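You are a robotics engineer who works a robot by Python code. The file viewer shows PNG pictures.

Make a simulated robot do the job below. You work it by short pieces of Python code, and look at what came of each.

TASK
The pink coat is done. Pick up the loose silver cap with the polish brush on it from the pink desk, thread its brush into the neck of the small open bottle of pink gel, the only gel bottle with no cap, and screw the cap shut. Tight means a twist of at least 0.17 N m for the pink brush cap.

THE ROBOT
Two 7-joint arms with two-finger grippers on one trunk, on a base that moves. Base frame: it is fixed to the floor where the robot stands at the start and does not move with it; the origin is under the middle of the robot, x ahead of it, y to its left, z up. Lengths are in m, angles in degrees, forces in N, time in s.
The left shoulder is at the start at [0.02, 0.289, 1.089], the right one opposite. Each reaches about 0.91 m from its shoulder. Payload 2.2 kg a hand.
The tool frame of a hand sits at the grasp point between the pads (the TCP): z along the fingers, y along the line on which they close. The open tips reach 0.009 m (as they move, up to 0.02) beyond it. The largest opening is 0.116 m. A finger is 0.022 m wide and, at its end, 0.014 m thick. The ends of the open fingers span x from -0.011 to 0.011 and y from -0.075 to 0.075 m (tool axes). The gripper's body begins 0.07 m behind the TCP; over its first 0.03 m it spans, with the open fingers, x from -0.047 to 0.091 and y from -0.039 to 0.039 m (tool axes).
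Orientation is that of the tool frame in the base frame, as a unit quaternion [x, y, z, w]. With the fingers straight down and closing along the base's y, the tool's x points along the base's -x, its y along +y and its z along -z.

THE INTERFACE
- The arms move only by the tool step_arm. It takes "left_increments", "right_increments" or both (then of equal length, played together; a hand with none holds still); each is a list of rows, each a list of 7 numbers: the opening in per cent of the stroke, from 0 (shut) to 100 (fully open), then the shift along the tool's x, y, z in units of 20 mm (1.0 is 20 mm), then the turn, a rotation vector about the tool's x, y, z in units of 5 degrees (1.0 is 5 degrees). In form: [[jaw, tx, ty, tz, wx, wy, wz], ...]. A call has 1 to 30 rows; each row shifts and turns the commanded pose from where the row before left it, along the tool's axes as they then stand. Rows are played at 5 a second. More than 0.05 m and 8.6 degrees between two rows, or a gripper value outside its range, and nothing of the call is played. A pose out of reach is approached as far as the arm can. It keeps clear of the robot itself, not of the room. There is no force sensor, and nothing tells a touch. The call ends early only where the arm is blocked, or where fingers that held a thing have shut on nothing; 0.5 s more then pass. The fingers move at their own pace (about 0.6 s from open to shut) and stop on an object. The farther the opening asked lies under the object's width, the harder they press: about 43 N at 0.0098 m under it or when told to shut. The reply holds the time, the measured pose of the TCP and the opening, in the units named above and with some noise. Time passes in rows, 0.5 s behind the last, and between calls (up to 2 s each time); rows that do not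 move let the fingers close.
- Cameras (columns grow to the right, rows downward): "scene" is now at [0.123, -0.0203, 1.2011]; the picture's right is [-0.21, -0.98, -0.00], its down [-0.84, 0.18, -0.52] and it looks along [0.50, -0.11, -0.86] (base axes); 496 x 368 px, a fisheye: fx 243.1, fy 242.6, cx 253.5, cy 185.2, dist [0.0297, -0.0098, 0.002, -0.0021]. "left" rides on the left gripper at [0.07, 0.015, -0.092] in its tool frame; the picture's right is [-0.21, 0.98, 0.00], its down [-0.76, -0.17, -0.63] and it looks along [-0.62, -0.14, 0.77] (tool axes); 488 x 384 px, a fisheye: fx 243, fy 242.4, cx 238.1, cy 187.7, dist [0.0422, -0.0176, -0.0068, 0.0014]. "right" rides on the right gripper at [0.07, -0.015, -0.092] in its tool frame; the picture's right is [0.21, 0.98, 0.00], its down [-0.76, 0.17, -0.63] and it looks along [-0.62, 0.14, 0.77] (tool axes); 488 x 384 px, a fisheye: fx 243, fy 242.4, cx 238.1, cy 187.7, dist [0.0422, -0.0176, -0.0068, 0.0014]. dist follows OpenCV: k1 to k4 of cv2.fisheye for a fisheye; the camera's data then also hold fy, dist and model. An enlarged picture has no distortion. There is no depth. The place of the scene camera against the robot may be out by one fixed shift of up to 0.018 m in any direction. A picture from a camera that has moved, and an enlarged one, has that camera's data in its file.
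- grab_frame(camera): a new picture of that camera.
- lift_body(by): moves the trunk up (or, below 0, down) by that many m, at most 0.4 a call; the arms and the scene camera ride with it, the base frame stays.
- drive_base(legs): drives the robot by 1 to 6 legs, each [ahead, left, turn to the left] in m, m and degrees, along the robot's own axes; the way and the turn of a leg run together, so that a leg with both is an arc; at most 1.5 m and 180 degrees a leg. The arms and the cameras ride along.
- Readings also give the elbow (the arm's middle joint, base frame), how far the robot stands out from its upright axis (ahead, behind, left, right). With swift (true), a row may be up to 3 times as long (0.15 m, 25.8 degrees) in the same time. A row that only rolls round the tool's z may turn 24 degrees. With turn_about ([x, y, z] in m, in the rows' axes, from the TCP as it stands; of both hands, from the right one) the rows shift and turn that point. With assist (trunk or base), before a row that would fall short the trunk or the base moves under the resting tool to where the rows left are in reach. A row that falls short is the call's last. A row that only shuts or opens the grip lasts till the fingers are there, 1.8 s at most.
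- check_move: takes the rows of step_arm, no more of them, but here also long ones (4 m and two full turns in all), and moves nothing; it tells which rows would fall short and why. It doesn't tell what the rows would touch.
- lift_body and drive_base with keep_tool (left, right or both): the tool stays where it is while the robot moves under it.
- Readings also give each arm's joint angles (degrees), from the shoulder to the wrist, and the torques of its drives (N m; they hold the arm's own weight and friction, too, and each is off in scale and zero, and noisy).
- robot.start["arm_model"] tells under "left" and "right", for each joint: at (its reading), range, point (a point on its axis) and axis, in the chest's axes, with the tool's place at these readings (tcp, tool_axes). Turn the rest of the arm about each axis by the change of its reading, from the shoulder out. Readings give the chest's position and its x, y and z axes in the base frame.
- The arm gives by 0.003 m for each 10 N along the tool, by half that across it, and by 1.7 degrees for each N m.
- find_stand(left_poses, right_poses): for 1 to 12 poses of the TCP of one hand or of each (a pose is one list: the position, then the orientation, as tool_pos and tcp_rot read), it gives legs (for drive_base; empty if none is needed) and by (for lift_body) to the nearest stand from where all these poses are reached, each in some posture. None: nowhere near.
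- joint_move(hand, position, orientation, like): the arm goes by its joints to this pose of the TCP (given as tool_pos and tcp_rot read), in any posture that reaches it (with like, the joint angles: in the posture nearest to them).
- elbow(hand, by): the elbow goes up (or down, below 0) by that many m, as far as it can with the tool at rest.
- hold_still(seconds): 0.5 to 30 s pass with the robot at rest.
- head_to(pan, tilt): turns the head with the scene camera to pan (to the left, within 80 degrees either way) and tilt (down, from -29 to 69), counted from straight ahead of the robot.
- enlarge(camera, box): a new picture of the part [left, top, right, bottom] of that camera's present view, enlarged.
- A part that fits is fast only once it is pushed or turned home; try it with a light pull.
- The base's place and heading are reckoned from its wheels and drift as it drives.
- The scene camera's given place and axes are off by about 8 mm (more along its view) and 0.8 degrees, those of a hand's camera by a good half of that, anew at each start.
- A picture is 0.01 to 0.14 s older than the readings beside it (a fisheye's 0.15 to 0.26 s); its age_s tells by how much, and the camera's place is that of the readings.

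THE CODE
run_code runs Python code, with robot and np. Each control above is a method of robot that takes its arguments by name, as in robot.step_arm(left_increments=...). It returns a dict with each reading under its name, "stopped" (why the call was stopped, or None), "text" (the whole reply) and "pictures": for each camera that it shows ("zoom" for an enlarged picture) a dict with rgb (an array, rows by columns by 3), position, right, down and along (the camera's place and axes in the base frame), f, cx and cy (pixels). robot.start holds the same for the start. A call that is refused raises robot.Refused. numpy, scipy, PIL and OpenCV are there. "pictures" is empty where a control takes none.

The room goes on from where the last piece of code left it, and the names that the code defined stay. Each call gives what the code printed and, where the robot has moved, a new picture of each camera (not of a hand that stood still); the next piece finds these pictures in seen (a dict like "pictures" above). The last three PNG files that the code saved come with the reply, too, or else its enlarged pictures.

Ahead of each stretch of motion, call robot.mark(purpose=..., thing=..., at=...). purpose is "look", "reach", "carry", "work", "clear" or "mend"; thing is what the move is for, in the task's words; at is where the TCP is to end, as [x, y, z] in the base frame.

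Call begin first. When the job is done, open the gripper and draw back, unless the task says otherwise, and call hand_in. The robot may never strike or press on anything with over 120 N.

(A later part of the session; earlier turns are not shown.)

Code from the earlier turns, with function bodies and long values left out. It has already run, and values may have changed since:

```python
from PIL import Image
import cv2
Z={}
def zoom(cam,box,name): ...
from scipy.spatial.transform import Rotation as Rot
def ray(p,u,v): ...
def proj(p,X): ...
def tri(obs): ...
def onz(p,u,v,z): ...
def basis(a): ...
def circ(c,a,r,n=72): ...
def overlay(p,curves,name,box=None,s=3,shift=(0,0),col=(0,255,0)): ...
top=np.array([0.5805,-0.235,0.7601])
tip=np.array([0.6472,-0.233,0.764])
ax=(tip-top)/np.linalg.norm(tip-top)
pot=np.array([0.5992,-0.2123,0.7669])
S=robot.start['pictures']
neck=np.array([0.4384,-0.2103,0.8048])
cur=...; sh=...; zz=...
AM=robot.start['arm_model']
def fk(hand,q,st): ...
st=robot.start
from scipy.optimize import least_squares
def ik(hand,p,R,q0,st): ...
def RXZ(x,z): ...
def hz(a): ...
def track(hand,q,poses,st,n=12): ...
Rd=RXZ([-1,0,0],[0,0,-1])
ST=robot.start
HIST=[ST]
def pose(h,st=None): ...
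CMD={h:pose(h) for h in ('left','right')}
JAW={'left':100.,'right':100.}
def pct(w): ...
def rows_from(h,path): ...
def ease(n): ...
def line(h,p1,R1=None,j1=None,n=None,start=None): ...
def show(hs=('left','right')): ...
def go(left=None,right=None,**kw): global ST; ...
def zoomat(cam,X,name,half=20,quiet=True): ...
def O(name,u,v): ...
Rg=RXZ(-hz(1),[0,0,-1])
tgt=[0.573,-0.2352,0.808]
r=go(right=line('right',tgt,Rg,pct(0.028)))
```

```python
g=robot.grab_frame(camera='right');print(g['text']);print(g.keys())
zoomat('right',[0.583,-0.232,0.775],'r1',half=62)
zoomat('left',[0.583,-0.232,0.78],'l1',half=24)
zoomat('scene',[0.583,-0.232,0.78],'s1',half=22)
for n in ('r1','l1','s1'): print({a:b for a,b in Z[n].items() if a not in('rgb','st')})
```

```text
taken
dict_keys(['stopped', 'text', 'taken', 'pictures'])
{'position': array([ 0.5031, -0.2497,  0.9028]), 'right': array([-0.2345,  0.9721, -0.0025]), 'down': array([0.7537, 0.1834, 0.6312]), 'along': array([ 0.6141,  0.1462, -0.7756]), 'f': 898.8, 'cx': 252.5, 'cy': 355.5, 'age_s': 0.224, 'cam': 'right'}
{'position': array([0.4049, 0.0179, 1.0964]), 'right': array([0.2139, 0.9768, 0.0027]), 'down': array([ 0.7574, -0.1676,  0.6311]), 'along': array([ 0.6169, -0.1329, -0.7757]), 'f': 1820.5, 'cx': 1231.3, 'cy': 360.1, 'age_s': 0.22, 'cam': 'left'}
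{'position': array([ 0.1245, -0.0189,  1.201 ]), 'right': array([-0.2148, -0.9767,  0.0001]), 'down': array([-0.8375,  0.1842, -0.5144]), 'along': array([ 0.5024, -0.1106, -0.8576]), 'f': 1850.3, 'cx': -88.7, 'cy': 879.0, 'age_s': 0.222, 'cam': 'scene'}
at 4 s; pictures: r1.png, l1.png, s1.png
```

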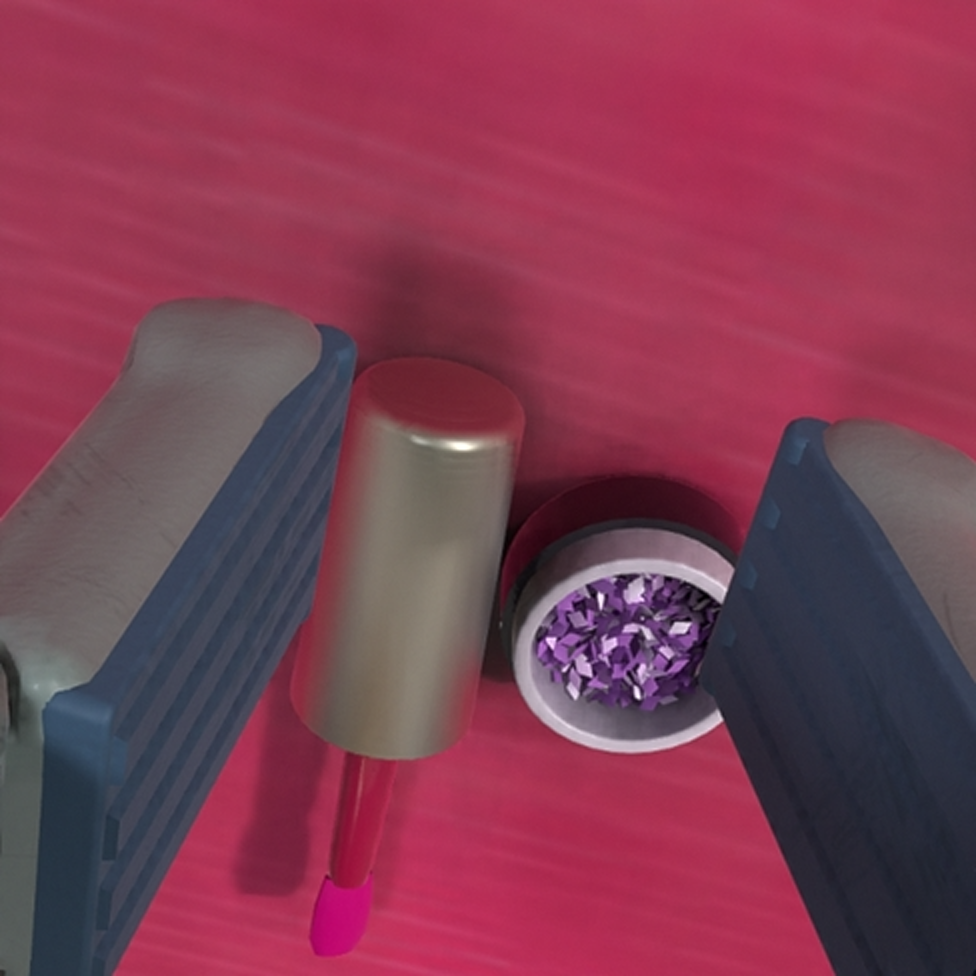

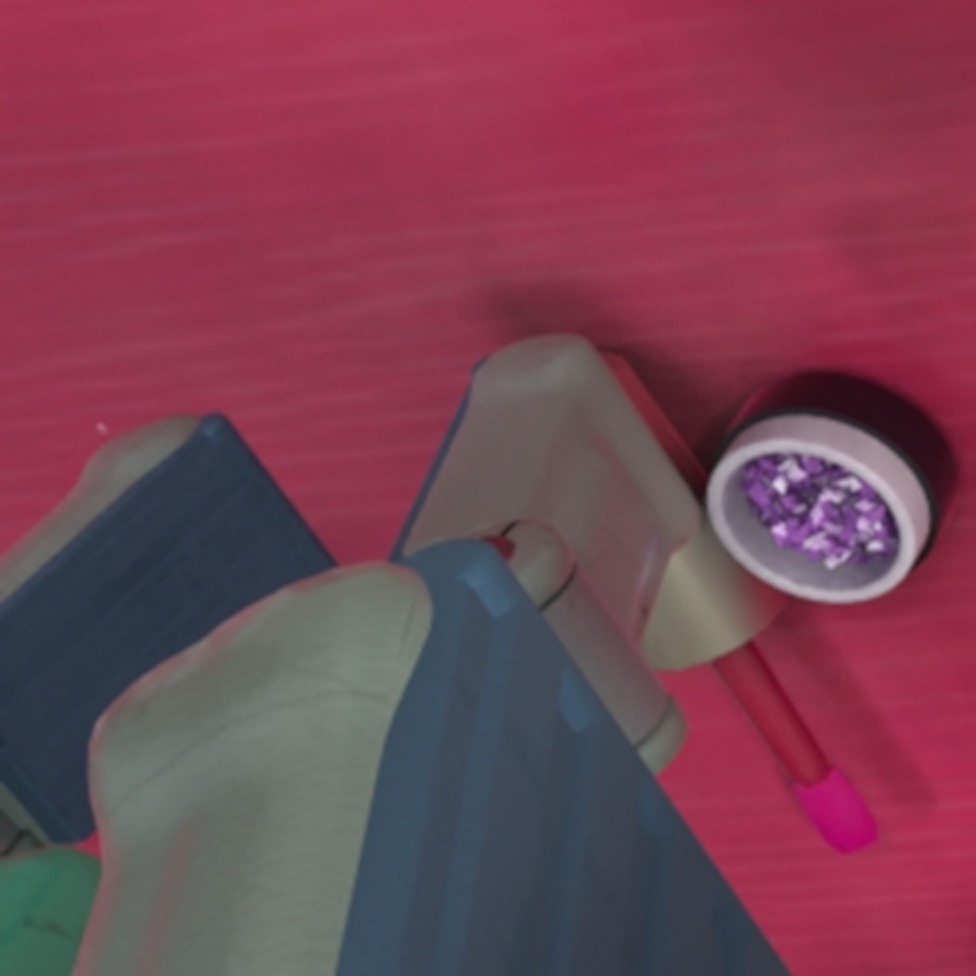

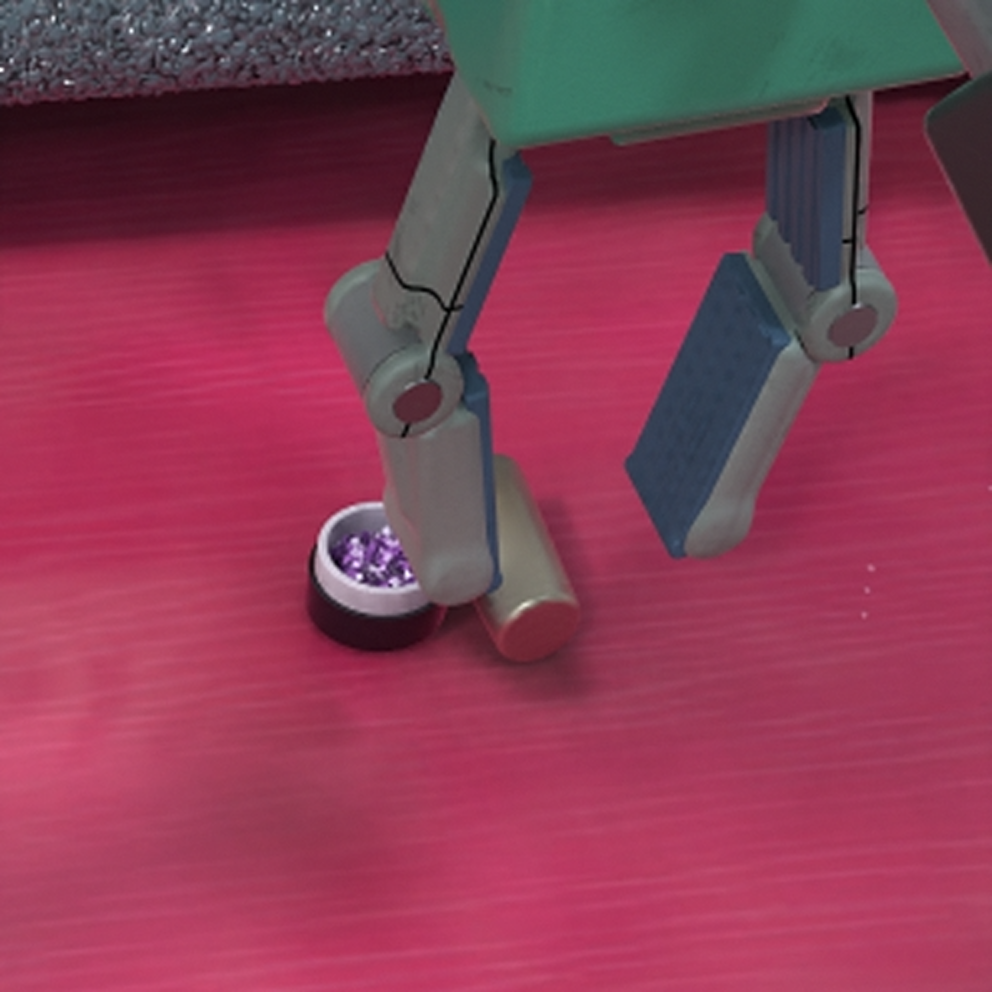

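```python
for n in ('s_cap','s_bot','s_f1','s_f2','z1','z2','z3'): Z[n]['cam']='scene';Z[n]['st']=robot.start
for n in ('l_cap','l_bot'): Z[n]['cam']='left';Z[n]['st']=robot.start
for n in ('r_cap','r_bot','r_f1'): Z[n]['cam']='right';Z[n]['st']=robot.start
p,R=pose('right')
for n,o in {'Rtipnear':[O('r1',354,338),O('s1',675,556),O('l1',220,417)],'Rtipfar':[O('r1',302,625),O('s1',626,466)],
 'Rtopnear':[O('r1',108,712),O('s1',780,338)],'Rtopfar':[O('s1',728,256),O('l1',65,842)],
 'Ltipnear':[O('r1',790,423),O('s1',502,587)],'captop':[O('r1',440,398),O('s1',535,633)],'pot':[O('r1',637,656),O('l1',818,520),O('s1',381,547)],'tip':[O('r1',333,953),O('l1',860,848)]}.items():
    X,e=tri(o);print(n,X,e,'tool',R.T@(X-p))
zoomat('right',[0.572,-0.2335,0.815],'r1b',half=125)
zoomat('scene',[0.452,-0.115,0.76],'s1b',half=20)
zoomat('left',[0.452,-0.115,0.76],'l1b',half=20)
```

```text
Rtipnear [ 0.5598 -0.2499  0.7901] [4.1, 5.6, 1.8] tool [ 0.0126 -0.0161  0.0211]
Rtipfar [ 0.576  -0.2483  0.798 ] [5.0, 5.0] tool [-0.0036 -0.0149  0.0131]
Rtopnear [ 0.5524 -0.2569  0.8389] [4.6, 4.6] tool [ 0.0202 -0.0231 -0.0277]
Rtopfar [ 0.5881 -0.2678  0.8201] [0.1, 0.1] tool [-0.0152 -0.0346 -0.009 ]
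Ltipnear [ 0.5533 -0.2201  0.7975] [4.6, 4.6] tool [0.0187 0.0137 0.0136]
captop [ 0.5774 -0.2396  0.762 ] [4.0, 4.0] tool [-0.0052 -0.0061  0.0491]
pot [ 0.5996 -0.2159  0.7648] [3.5, 2.8, 5.8] tool [-0.0278  0.0172  0.0463]
tip [ 0.6487 -0.2338  0.7642] [1.8, 1.8] tool [-0.0765 -0.0016  0.0467]
at 4 s; pictures: r1b.png, s1b.png, l1b.png
```

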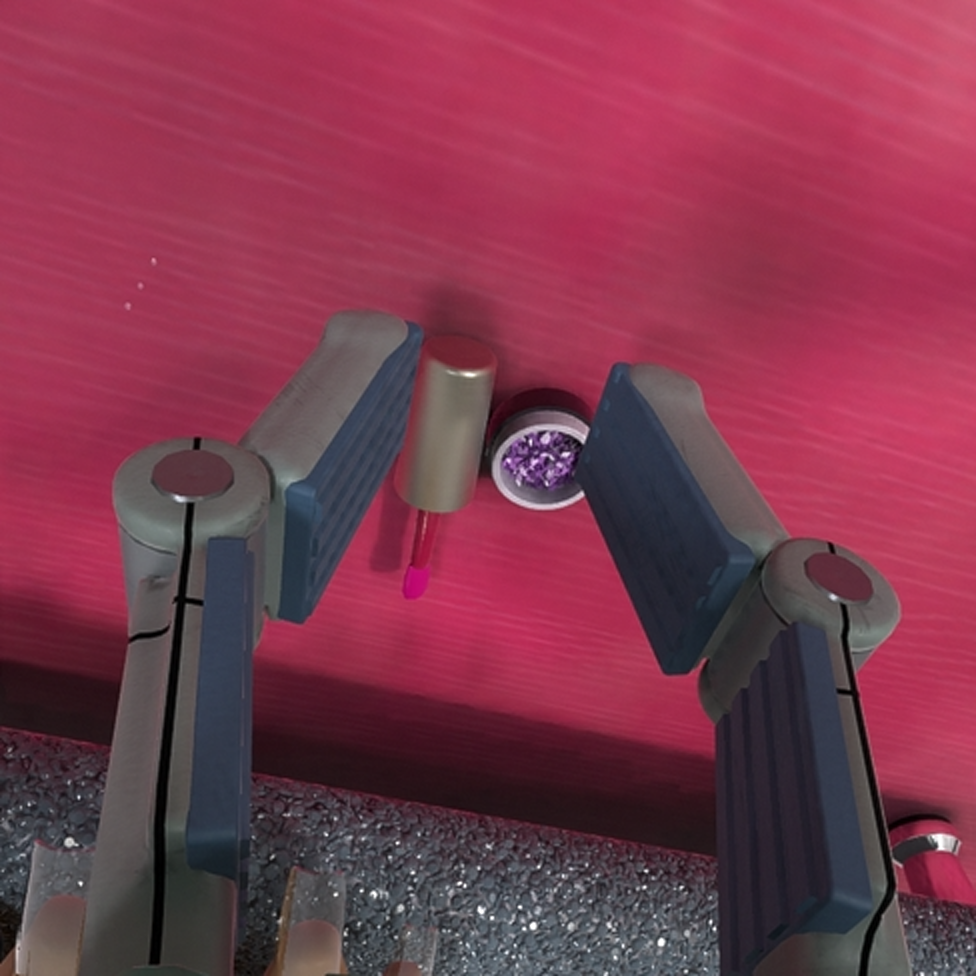

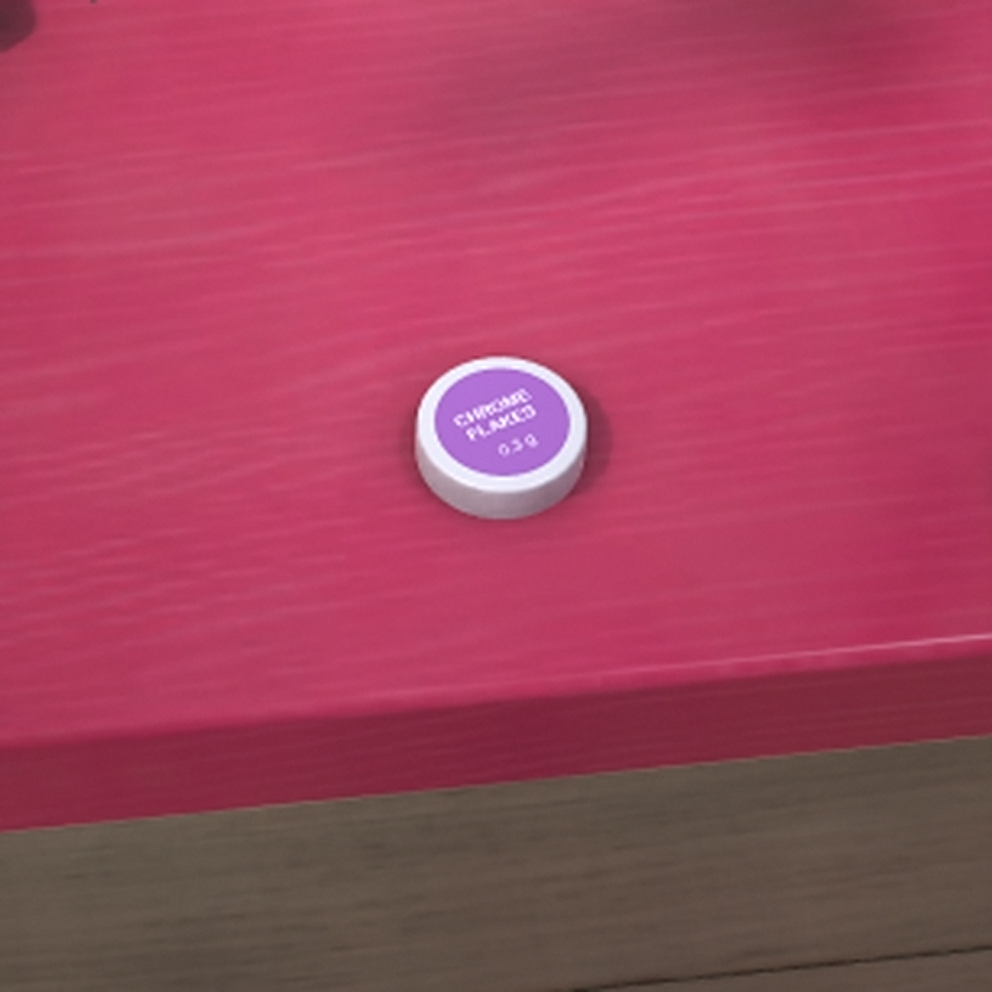

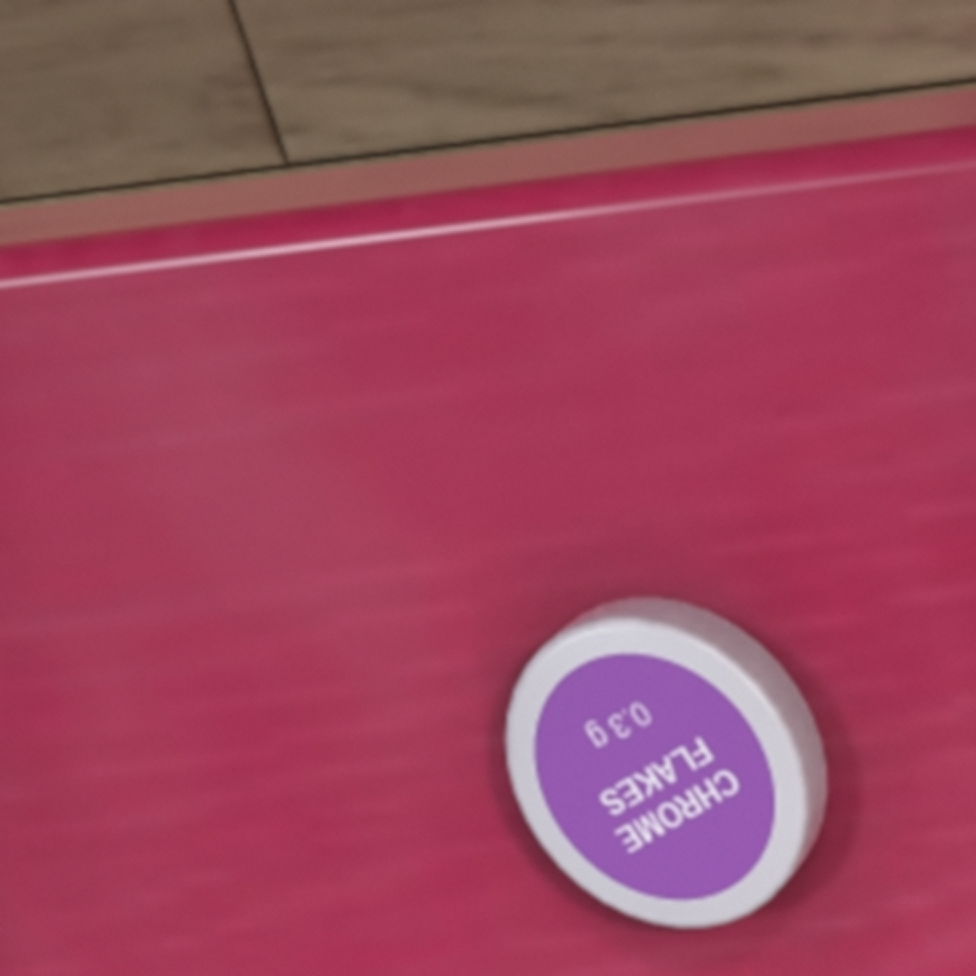

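```python
zoomat('right',[0.463,-0.108,0.76],'r1c',half=30)
zoomat('right',[0.57,-0.32,0.755],'r1d',half=70)
zoomat('scene',[0.55,-0.32,0.755],'s1d',half=24);
```

```text
at 4 s; pictures: r1c.png, r1d.png, s1d.png
```

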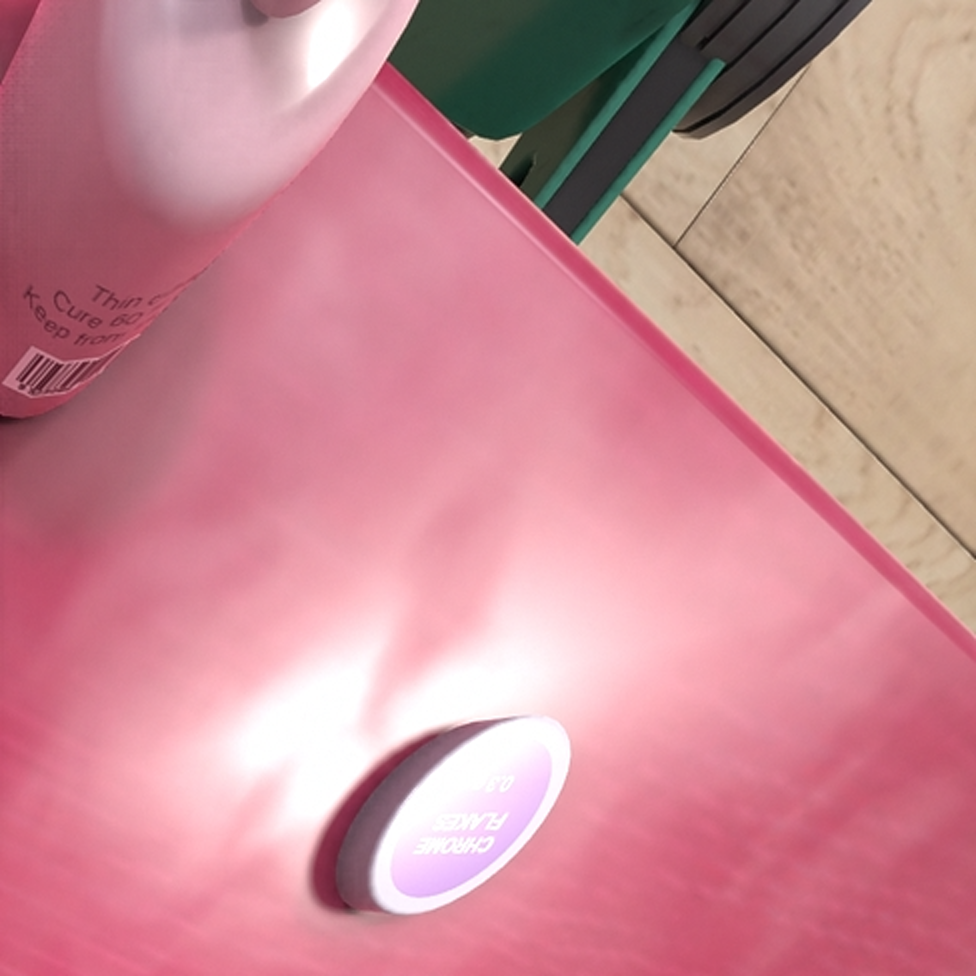

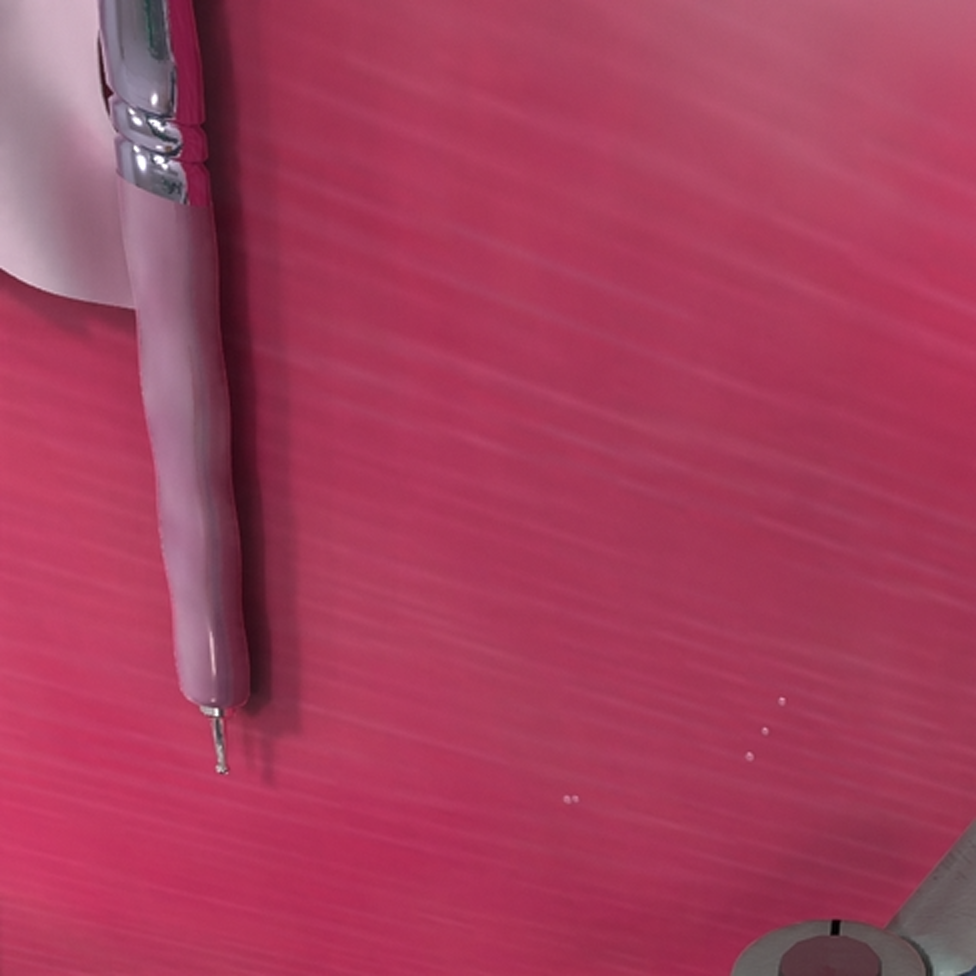

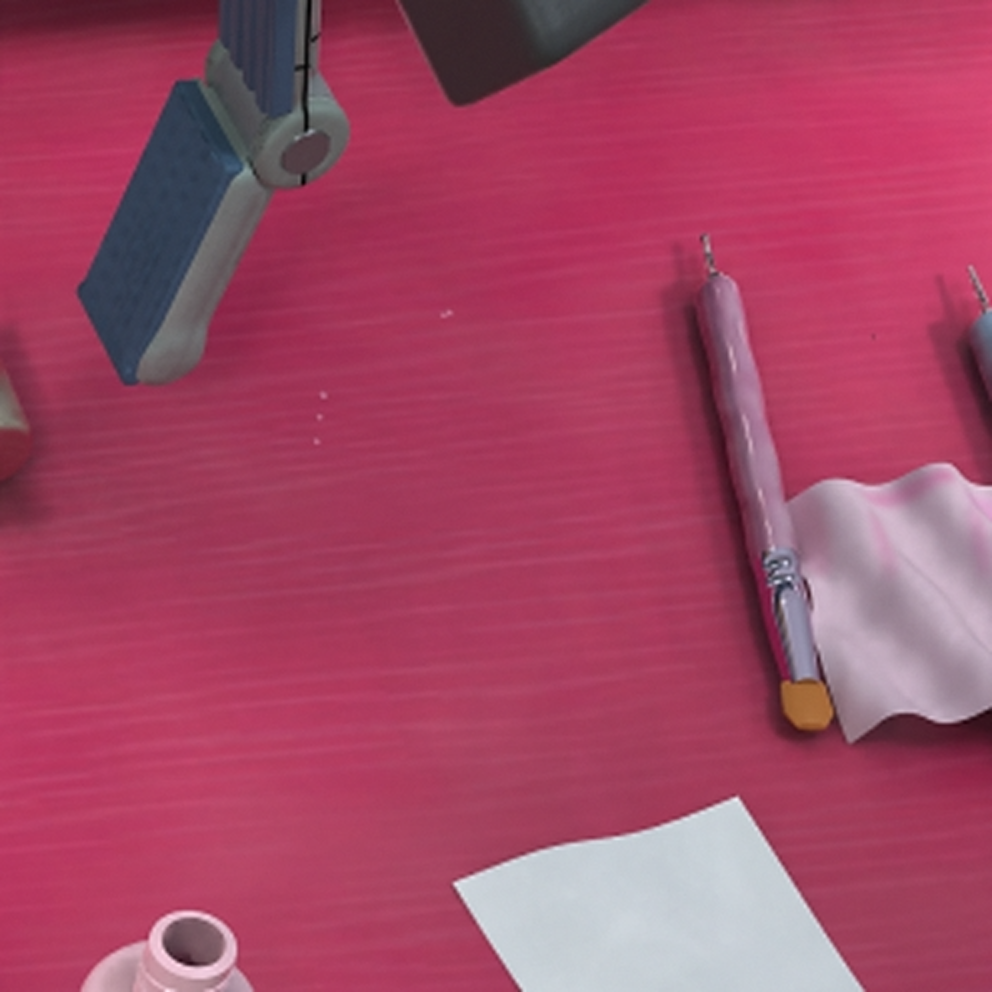

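```python
def P1(n,u,v): return (Z[n],u,v)
STAT={
'neck':[P1('s_bot',258,194.5),P1('l_bot',159.5,309.3),P1('r_bot',293,340.5),O('s1d',193,941)],
'pot':[P1('s_cap',207,267.5),P1('l_cap',289,205),P1('r_cap',285,241),O('r1',637,656),O('l1',806,520)],
'captop':[P1('s_cap',285.5,309),P1('l_cap',164,138),P1('r_cap',228,164),O('r1',441,396),O('s1',535,635)],
'tip':[P1('s_cap',223,173),P1('l_cap',313,368),P1('r_cap',144.5,334),O('r1',333,953),O('l1',860,847)],
'lid':[O('s1b',503,422),O('l1b',655,777),O('r1c',472,815)],
'd1':[O('r1d',782,701),O('s1d',317,441),O('s1',864,615)],
'd2':[O('r1d',765,731),O('s1d',320,416),O('s1',868,590)],
'd3':[O('r1d',749.5,756.5),O('s1d',323.5,395),O('s1',871,567),O('l1',101,428),P1('r_cap',8,107)],
'd4':[O('r1d',571,799),O('s1d',446,314)],
'ball':[O('r1d',222,769),O('s1d',705,238)],
}
# finger features: (feature, sx, sy, observation)
FING=[('right','tip',1,-1,O('r1',354,338)),('right','tip',1,-1,O('s1',673,555)),('right','tip',1,-1,O('l1',222,418)),
('right','tip',-1,-1,O('s1',626,467)),('right','tip',1,1,O('r1',790,424)),('right','tip',1,1,O('s1',502,586)),('right','tip',-1,1,O('r1',700,680)),
('right','top',1,-1,O('r1',108,712)),('right','top',1,-1,O('s1',780,338)),('right','top',-1,-1,O('s1',727,257)),('right','top',-1,-1,O('r1b',304,621)),('right','top',1,1,O('r1b',737,560)),('right','top',-1,1,O('r1b',665,672)),
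('right','pin',1,-1,O('r1b',193,475)),('right','pin',1,1,O('r1b',838,574)),('right','pin',1,-1,O('s1',853,325)),('right','pin',1,1,O('s1',418,402))]
FPRI={'tip':([0.0105,0.0142,0.019],[0.0006,0.0005,0.001]),'top':([0.0105,0.024,-0.02],[0.001,0.02,0.02]),'pin':([0.013,0.035,-0.025],[0.01,0.02,0.02])}
DESKPTS=['d1','d2','d3','d4']
CAL={c:np.zeros(6) for c in('scene','left','right')};VIEW={}
def vkey(p): return (p['cam'],p['st']['time'])
def cor(p,cal=None,view=None):
    cal=cal or CAL;view=VIEW if view is None else view
    d=cal[p['cam']]+view.get(vkey(p),np.zeros(6))
    R=np.array([p['right'],p['down'],p['along']]).T
    q=dict(p);q['position']=p['position']+R@d[:3];R2=R@Rot.from_rotvec(d[3:]).as_matrix()
    q['right'],q['down'],q['along']=R2.T;return q
def ctri(o): return tri([(cor(p),u,v) for p,u,v in o])
def BA(verbose=True):
    global CAL,VIEW,PTS,FP
    cams=list(CAL);views=sorted({vkey(o[0]) for v in STAT.values() for o in v}|{vkey(f[4][0]) for f in FING})
    sn=list(STAT);fn=list(FPRI)
    x0=np.r_[np.zeros(18+6*len(views)),np.concatenate([tri(STAT[n])[0] for n in sn]),np.concatenate([FPRI[n][0] for n in fn])]
    def un(x):
        i=18+6*len(views);j=i+3*len(sn)
        return dict(zip(cams,x[:18].reshape(3,6))),dict(zip(views,x[18:i].reshape(-1,6))),dict(zip(sn,x[i:j].reshape(-1,3))),dict(zip(fn,x[j:].reshape(-1,3)))
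    def res(x,pr=False):
        cal,view,pts,fp=un(x);r=[];cache={}
        def e(o,X,s,lab):
            if id(o[0]) not in cache: cache[id(o[0])]=cor(o[0],cal,view)
            q=cache[id(o[0])];dist=(X-q['position'])@q['along']
            d=(proj(q,X)-o[1:])/q['f']*dist
            if pr and np.linalg.norm(d)>0.0004: print(lab,vkey(q),d*1000)
            r.extend(d/s)
        for n in sn:
            for o in STAT[n]: e(o,pts[n],0.0002,n)
        for h,n,sx,sy,o in FING:
            p,R=pose(h,o[0]['st']);e(o,p+R@(fp[n]*[sx,sy,1]),0.0002 if 'pin' in n else 0.0004,(n,sx,sy))
        for n in fn: r.extend((fp[n]-FPRI[n][0])/FPRI[n][1])
        zs=np.array([pts[n][2] for n in DESKPTS]);r.extend((zs-zs.mean())/0.0002)
        for c in cams: r.extend(cal[c]/(np.r_[[0.01]*3,[0.012]*3] if c=='scene' else np.r_[[0.004]*3,[0.007]*3]))
        for v in views: r.extend(view[v]/np.r_[[0.00015]*3,[0.0007]*3])
        return np.array(r)
    s=least_squares(res,x0,x_scale=0.001);CAL,VIEW,PTS,FP=un(s.x)
    sd=un(np.sqrt(np.diag(np.linalg.inv(s.jac.T@s.jac))))
    res(s.x,True);print('cost',s.cost,len(s.fun)-len(s.x))
    for c in cams: print(c,CAL[c][:3]*1000,np.degrees(CAL[c][3:]),'sd',sd[0][c][:3]*1000)
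    for n in sn: print(n,PTS[n],sd[2][n]*1000)
    for n in fn: print(n,FP[n],sd[3][n]*1000)
BA()
```

```text
neck ('scene', 3.9) [-0.2909 -0.3085]
pot ('left', 0.0) [-0.2337  0.4101]
pot ('right', 0.0) [ 0.5773 -1.0551]
pot ('right', 3.9) [-0.3908  1.1672]
pot ('left', 3.9) [ 0.3024 -0.4547]
captop ('left', 0.0) [ 0.3087 -0.7766]
captop ('right', 0.0) [ 0.6594 -1.1059]
captop ('right', 3.9) [-0.5735  0.9122]
captop ('scene', 3.9) [ 0.2614 -1.231 ]
tip ('scene', 0.0) [-0.5125 -0.4235]
tip ('right', 0.0) [ 0.4555 -1.436 ]
tip ('right', 3.9) [-0.7578  1.2671]
tip ('left', 3.9) [-0.1701 -0.7105]
d1 ('right', 3.9) [ 0.3174 -0.4152]
d2 ('right', 3.9) [ 0.2698 -0.3819]
d3 ('right', 3.9) [ 1.3315 -2.4811]
d3 ('scene', 3.9) [0.0266 1.4175]
d3 ('scene', 3.9) [0.0439 1.6248]
d3 ('left', 3.9) [-0.1148  1.5388]
d3 ('right', 0.0) [-1.6202  3.7436]
('tip', 1, -1) ('right', 3.9) [-0.5419  0.6487]
('tip', 1, -1) ('scene', 3.9) [-0.4057 -0.5689]
('tip', 1, -1) ('left', 3.9) [-0.8498 -2.0938]
('tip', 1, 1) ('right', 3.9) [-0.5337  0.1912]
('tip', 1, 1) ('scene', 3.9) [-0.3924 -0.2823]
('tip', -1, 1) ('right', 3.9) [-0.2723 -0.7378]
('top', 1, -1) ('right', 3.9) [-0.5685  0.2755]
('top', 1, -1) ('scene', 3.9) [-0.7552  0.3703]
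('top', -1, -1) ('scene', 3.9) [-0.3158 -0.5717]
('top', -1, -1) ('right', 3.9) [-0.7181  0.2179]
('top', 1, 1) ('right', 3.9) [-0.5952 -0.2881]
('top', -1, 1) ('right', 3.9) [ 0.3972 -0.2915]
cost 706.2067876704109 82
scene [ -5.6523 -15.9187   2.5726] [-0.6352 -0.2724  0.9095] sd [1.4822 1.6476 2.3062]
left [  6.1841 -12.5924   8.8123] [-1.2703 -1.2661 -2.193 ] sd [1.5001 1.6394 1.3647]
right [-2.0124 -2.4788  7.9148] [-0.6396 -0.1135  0.7305] sd [0.2647 0.6777 0.927 ]
neck [ 0.4434 -0.2138  0.8034] [0.4129 0.3133 1.0501]
pot [ 0.6035 -0.2162  0.7664] [0.3978 0.1845 1.06  ]
captop [ 0.5845 -0.2387  0.7597] [0.3903 0.1913 1.0542]
tip [ 0.6524 -0.237   0.7633] [0.4856 0.2237 1.0909]
lid [ 0.4758 -0.1159  0.7616] [0.4624 0.439  1.0915]
d1 [ 0.5789 -0.2967  0.7552] [0.46   0.3215 1.0671]
d2 [ 0.5845 -0.2994  0.7552] [0.4707 0.3301 1.0686]
d3 [ 0.5863 -0.3005  0.7559] [0.4207 0.281  1.0431]
d4 [ 0.6032 -0.3301  0.7553] [0.5441 0.4394 1.0736]
ball [ 0.609  -0.381   0.7564] [0.992  1.0183 1.4468]
tip [0.0103 0.0143 0.0177] [0.2017 0.178  0.9441]
top [ 0.0104  0.0236 -0.0206] [0.2222 0.2231 0.9907]
pin [ 0.013   0.0342 -0.0236] [0.3761 0.1772 1.0127]
at 4 s; pictures: none, as the robot has not moved
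```

```python
a=STAT['d3'].pop();b=STAT['d3'].pop()
BA()
for n in('d1','d2','d3'): print(n,proj(cor(a[0]),PTS[n]),a[1:],proj(cor(b[0]),PTS[n]),b[1:])
```

```text
('tip', -1, 1) ('right', 3.9) [-0.2111 -0.6005]
('top', 1, -1) ('scene', 3.9) [-0.6822  0.4328]
('top', -1, -1) ('scene', 3.9) [ 0.0863 -0.441 ]
('top', -1, -1) ('right', 3.9) [-0.541   0.1094]
('top', 1, 1) ('right', 3.9) [-0.5425 -0.1069]
cost 28.867330969940518 78
scene [ -6.4151 -14.1476  -6.7044] [-0.9636 -0.1896  0.3055] sd [1.5378 1.6934 2.5265]
left [-1.4675 -1.0368 -1.9936] [-0.2282  0.2662 -0.4144] sd [1.8744 1.7878 1.4631]
right [-2.3611 -1.7077  7.782 ] [-0.1447 -0.0164  0.5012] sd [0.2678 0.6822 0.9627]
neck [ 0.4408 -0.2143  0.803 ] [0.4335 0.3179 1.0588]
pot [ 0.6029 -0.2158  0.7639] [0.4077 0.1894 1.0743]
captop [ 0.584  -0.2385  0.7573] [0.3993 0.193  1.066 ]
tip [ 0.6519 -0.2364  0.7607] [0.5151 0.2254 1.1122]
lid [ 0.474  -0.1147  0.7594] [0.502  0.4594 1.1113]
d1 [ 0.5813 -0.2988  0.7515] [0.5642 0.4159 1.1712]
d2 [ 0.5869 -0.3015  0.7516] [0.5824 0.4277 1.1745]
d3 [ 0.592  -0.3041  0.7516] [0.5995 0.4386 1.1772]
d4 [ 0.6064 -0.3328  0.7516] [0.68   0.5708 1.1866]
ball [ 0.6107 -0.3829  0.7552] [1.0153 1.0567 1.4665]
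tip [0.0107 0.0144 0.0187] [0.2014 0.1787 0.9455]
top [ 0.0103  0.0235 -0.0206] [0.2213 0.2281 0.9942]
pin [ 0.0122  0.0348 -0.0226] [0.3779 0.1858 1.0204]
d1 [  9.9645 109.1483] (8, 107) [ 45.768 213.855] (50.25, 213.75)
d2 [ -6.8932 122.5881] (8, 107) [ 49.9646 235.6052] (50.25, 213.75)
d3 [-22.0048 134.3234] (8, 107) [ 53.382  254.6546] (50.25, 213.75)
at 4 s; pictures: none, as the robot has not moved
```

```python
STAT['d1']+= [a,b]
BA()
top=PTS['captop'];tip=PTS['tip'];ax=(tip-top)/np.linalg.norm(tip-top);pot=PTS['pot'];print(ax,np.linalg.norm(tip-top))
cur=[circ(top+ax*0.0008,ax,0.0076),circ(top+ax*0.034,ax,0.009),np.array([top,tip]),circ(pot,zz,0.0115),circ(pot-[0,0,0.005],zz,0.0125),circ(pot-[0,0,0.0125],zz,0.0125)]
overlay(cor(Z['r1']),cur,'o1',[120,160,420,488]);overlay(cor(Z['s_cap']),cur,'o2',[130,140,350,360],s=4);overlay(cor(Z['l_cap']),cur,'o3',[100,90,400,390]);
```

```text
pot ('left', 3.9) [0.415  0.0078]
captop ('scene', 3.9) [ 0.3809 -0.37  ]
('tip', -1, 1) ('right', 3.9) [-0.1971 -0.6171]
('top', 1, -1) ('scene', 3.9) [-0.6968  0.4092]
('top', -1, -1) ('scene', 3.9) [ 0.0743 -0.4583]
('top', -1, -1) ('right', 3.9) [-0.5556  0.0877]
('top', 1, 1) ('right', 3.9) [-0.5356 -0.1055]
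cost 31.314520182090025 82
scene [ -5.9464 -14.1107  -6.813 ] [-0.9547 -0.2429  0.3328] sd [1.471  1.6529 2.2921]
left [-0.1443 -0.6444 -1.7556] [-0.1657  0.0934 -0.4524] sd [1.5219 1.6811 1.3539]
right [-2.3856 -1.7947  7.912 ] [-0.1897 -0.0059  0.4612] sd [0.2656 0.6782 0.9275]
neck [ 0.4408 -0.2144  0.803 ] [0.4143 0.314  1.0539]
pot [ 0.6029 -0.2158  0.7641] [0.3986 0.184  1.066 ]
captop [ 0.5839 -0.2385  0.7575] [0.3916 0.1912 1.0591]
tip [ 0.6517 -0.2364  0.761 ] [0.4848 0.2216 1.0964]
lid [ 0.4741 -0.1146  0.7592] [0.4653 0.4352 1.0977]
d1 [ 0.5818 -0.299   0.7508] [0.4216 0.2787 1.0482]
d2 [ 0.5875 -0.3018  0.7509] [0.481  0.3374 1.0754]
d3 [ 0.5926 -0.3043  0.7509] [0.4921 0.3457 1.0767]
d4 [ 0.607  -0.3331  0.7509] [0.5587 0.4486 1.0805]
ball [ 0.6111 -0.3832  0.7547] [0.9836 0.9996 1.437 ]
tip [0.0107 0.0144 0.0187] [0.201  0.1775 0.9443]
top [ 0.0103  0.0235 -0.0206] [0.221  0.2232 0.9912]
pin [ 0.0122  0.0348 -0.0226] [0.3756 0.1768 1.0143]
[0.9982 0.0313 0.0511] 0.06793579463357893
at 4 s; pictures: o1.png, o2.png, o3.png
```

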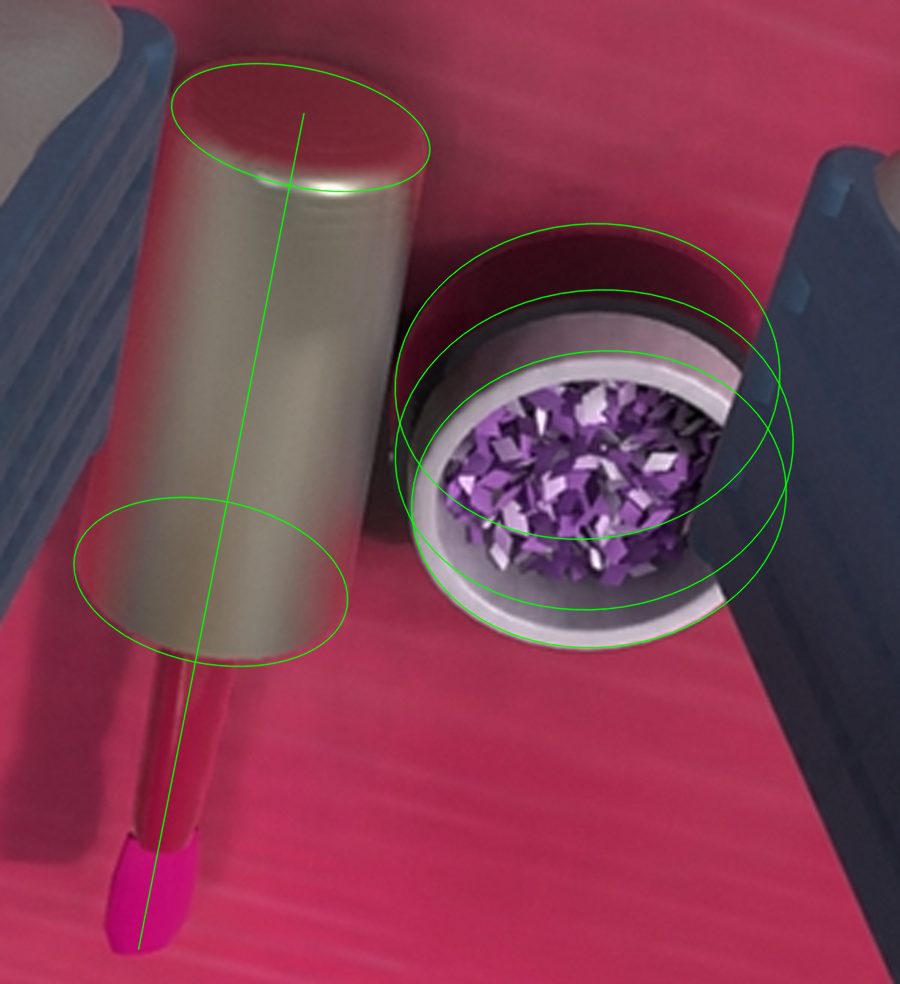

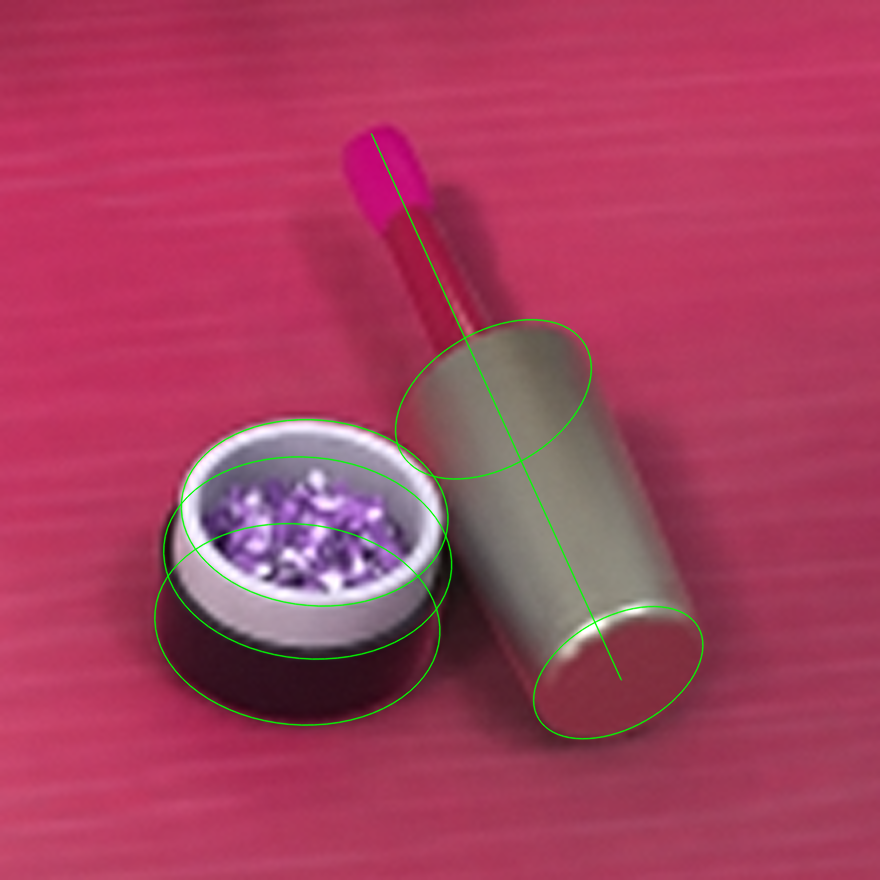

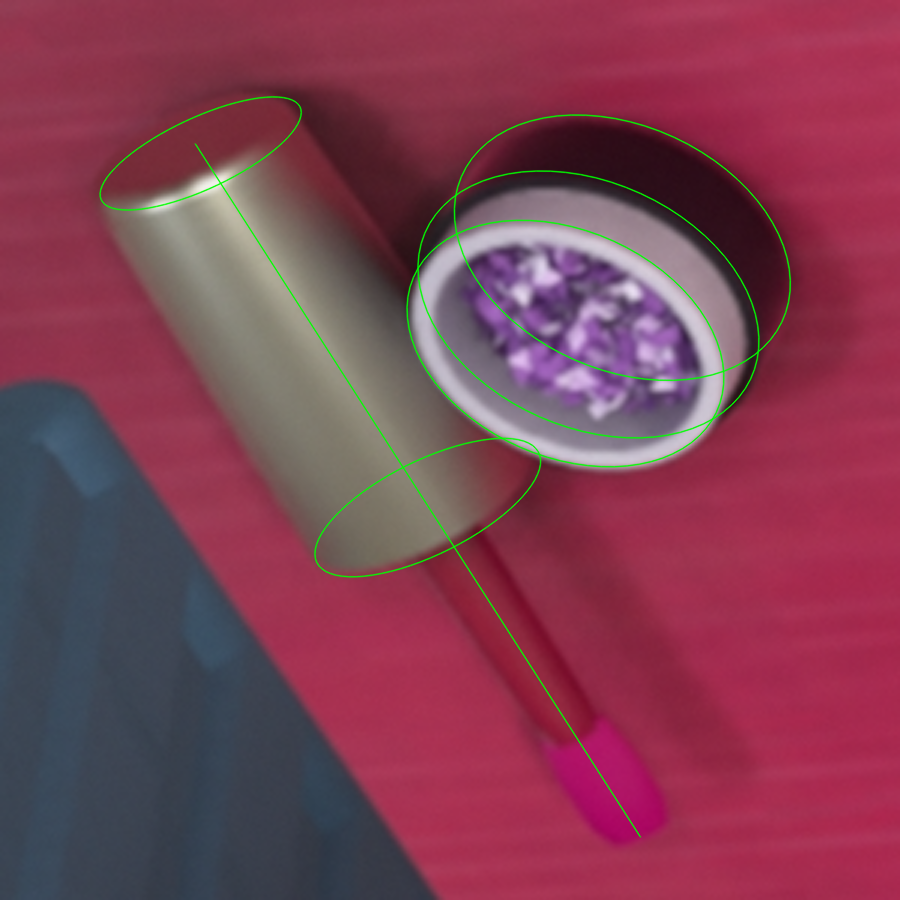

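```python
CMD['right']=pose('right')
Rg=RXZ(-hz(1.8),[0,0,-1])
tgt=[0.5786,-0.2386,0.776]
robot.mark(purpose='reach',thing='silver cap with the polish brush',at=[0.579,-0.2386,0.772])
r=go(right=line('right',tgt,Rg,pct(0.023),n=5))
zoomat('right',[0.588,-0.232,0.76],'r2',half=62)
zoomat('left',[0.585,-0.228,0.76],'l2',half=20)
zoomat('scene',[0.583,-0.232,0.765],'s2',half=20);
```

```text
t 5.2 stopped None chest [0.0064, -0.0014, 1.0869]
right [ 0.578  -0.239   0.7748] err mm [-0.6 -0.4 -1.2] deg [-0.1128 -0.1164 -0.1958] w 0.0229 
  q [119.3, -10.5, -4.6, 83.3, 15.2, -36.4, -7.0] 
  tau [25.04, 1.42, -0.64, -5.17, 0.02, -0.04, -0.05]
at 5 s; pictures: scene, right, r2.png, l2.png, s2.png
```

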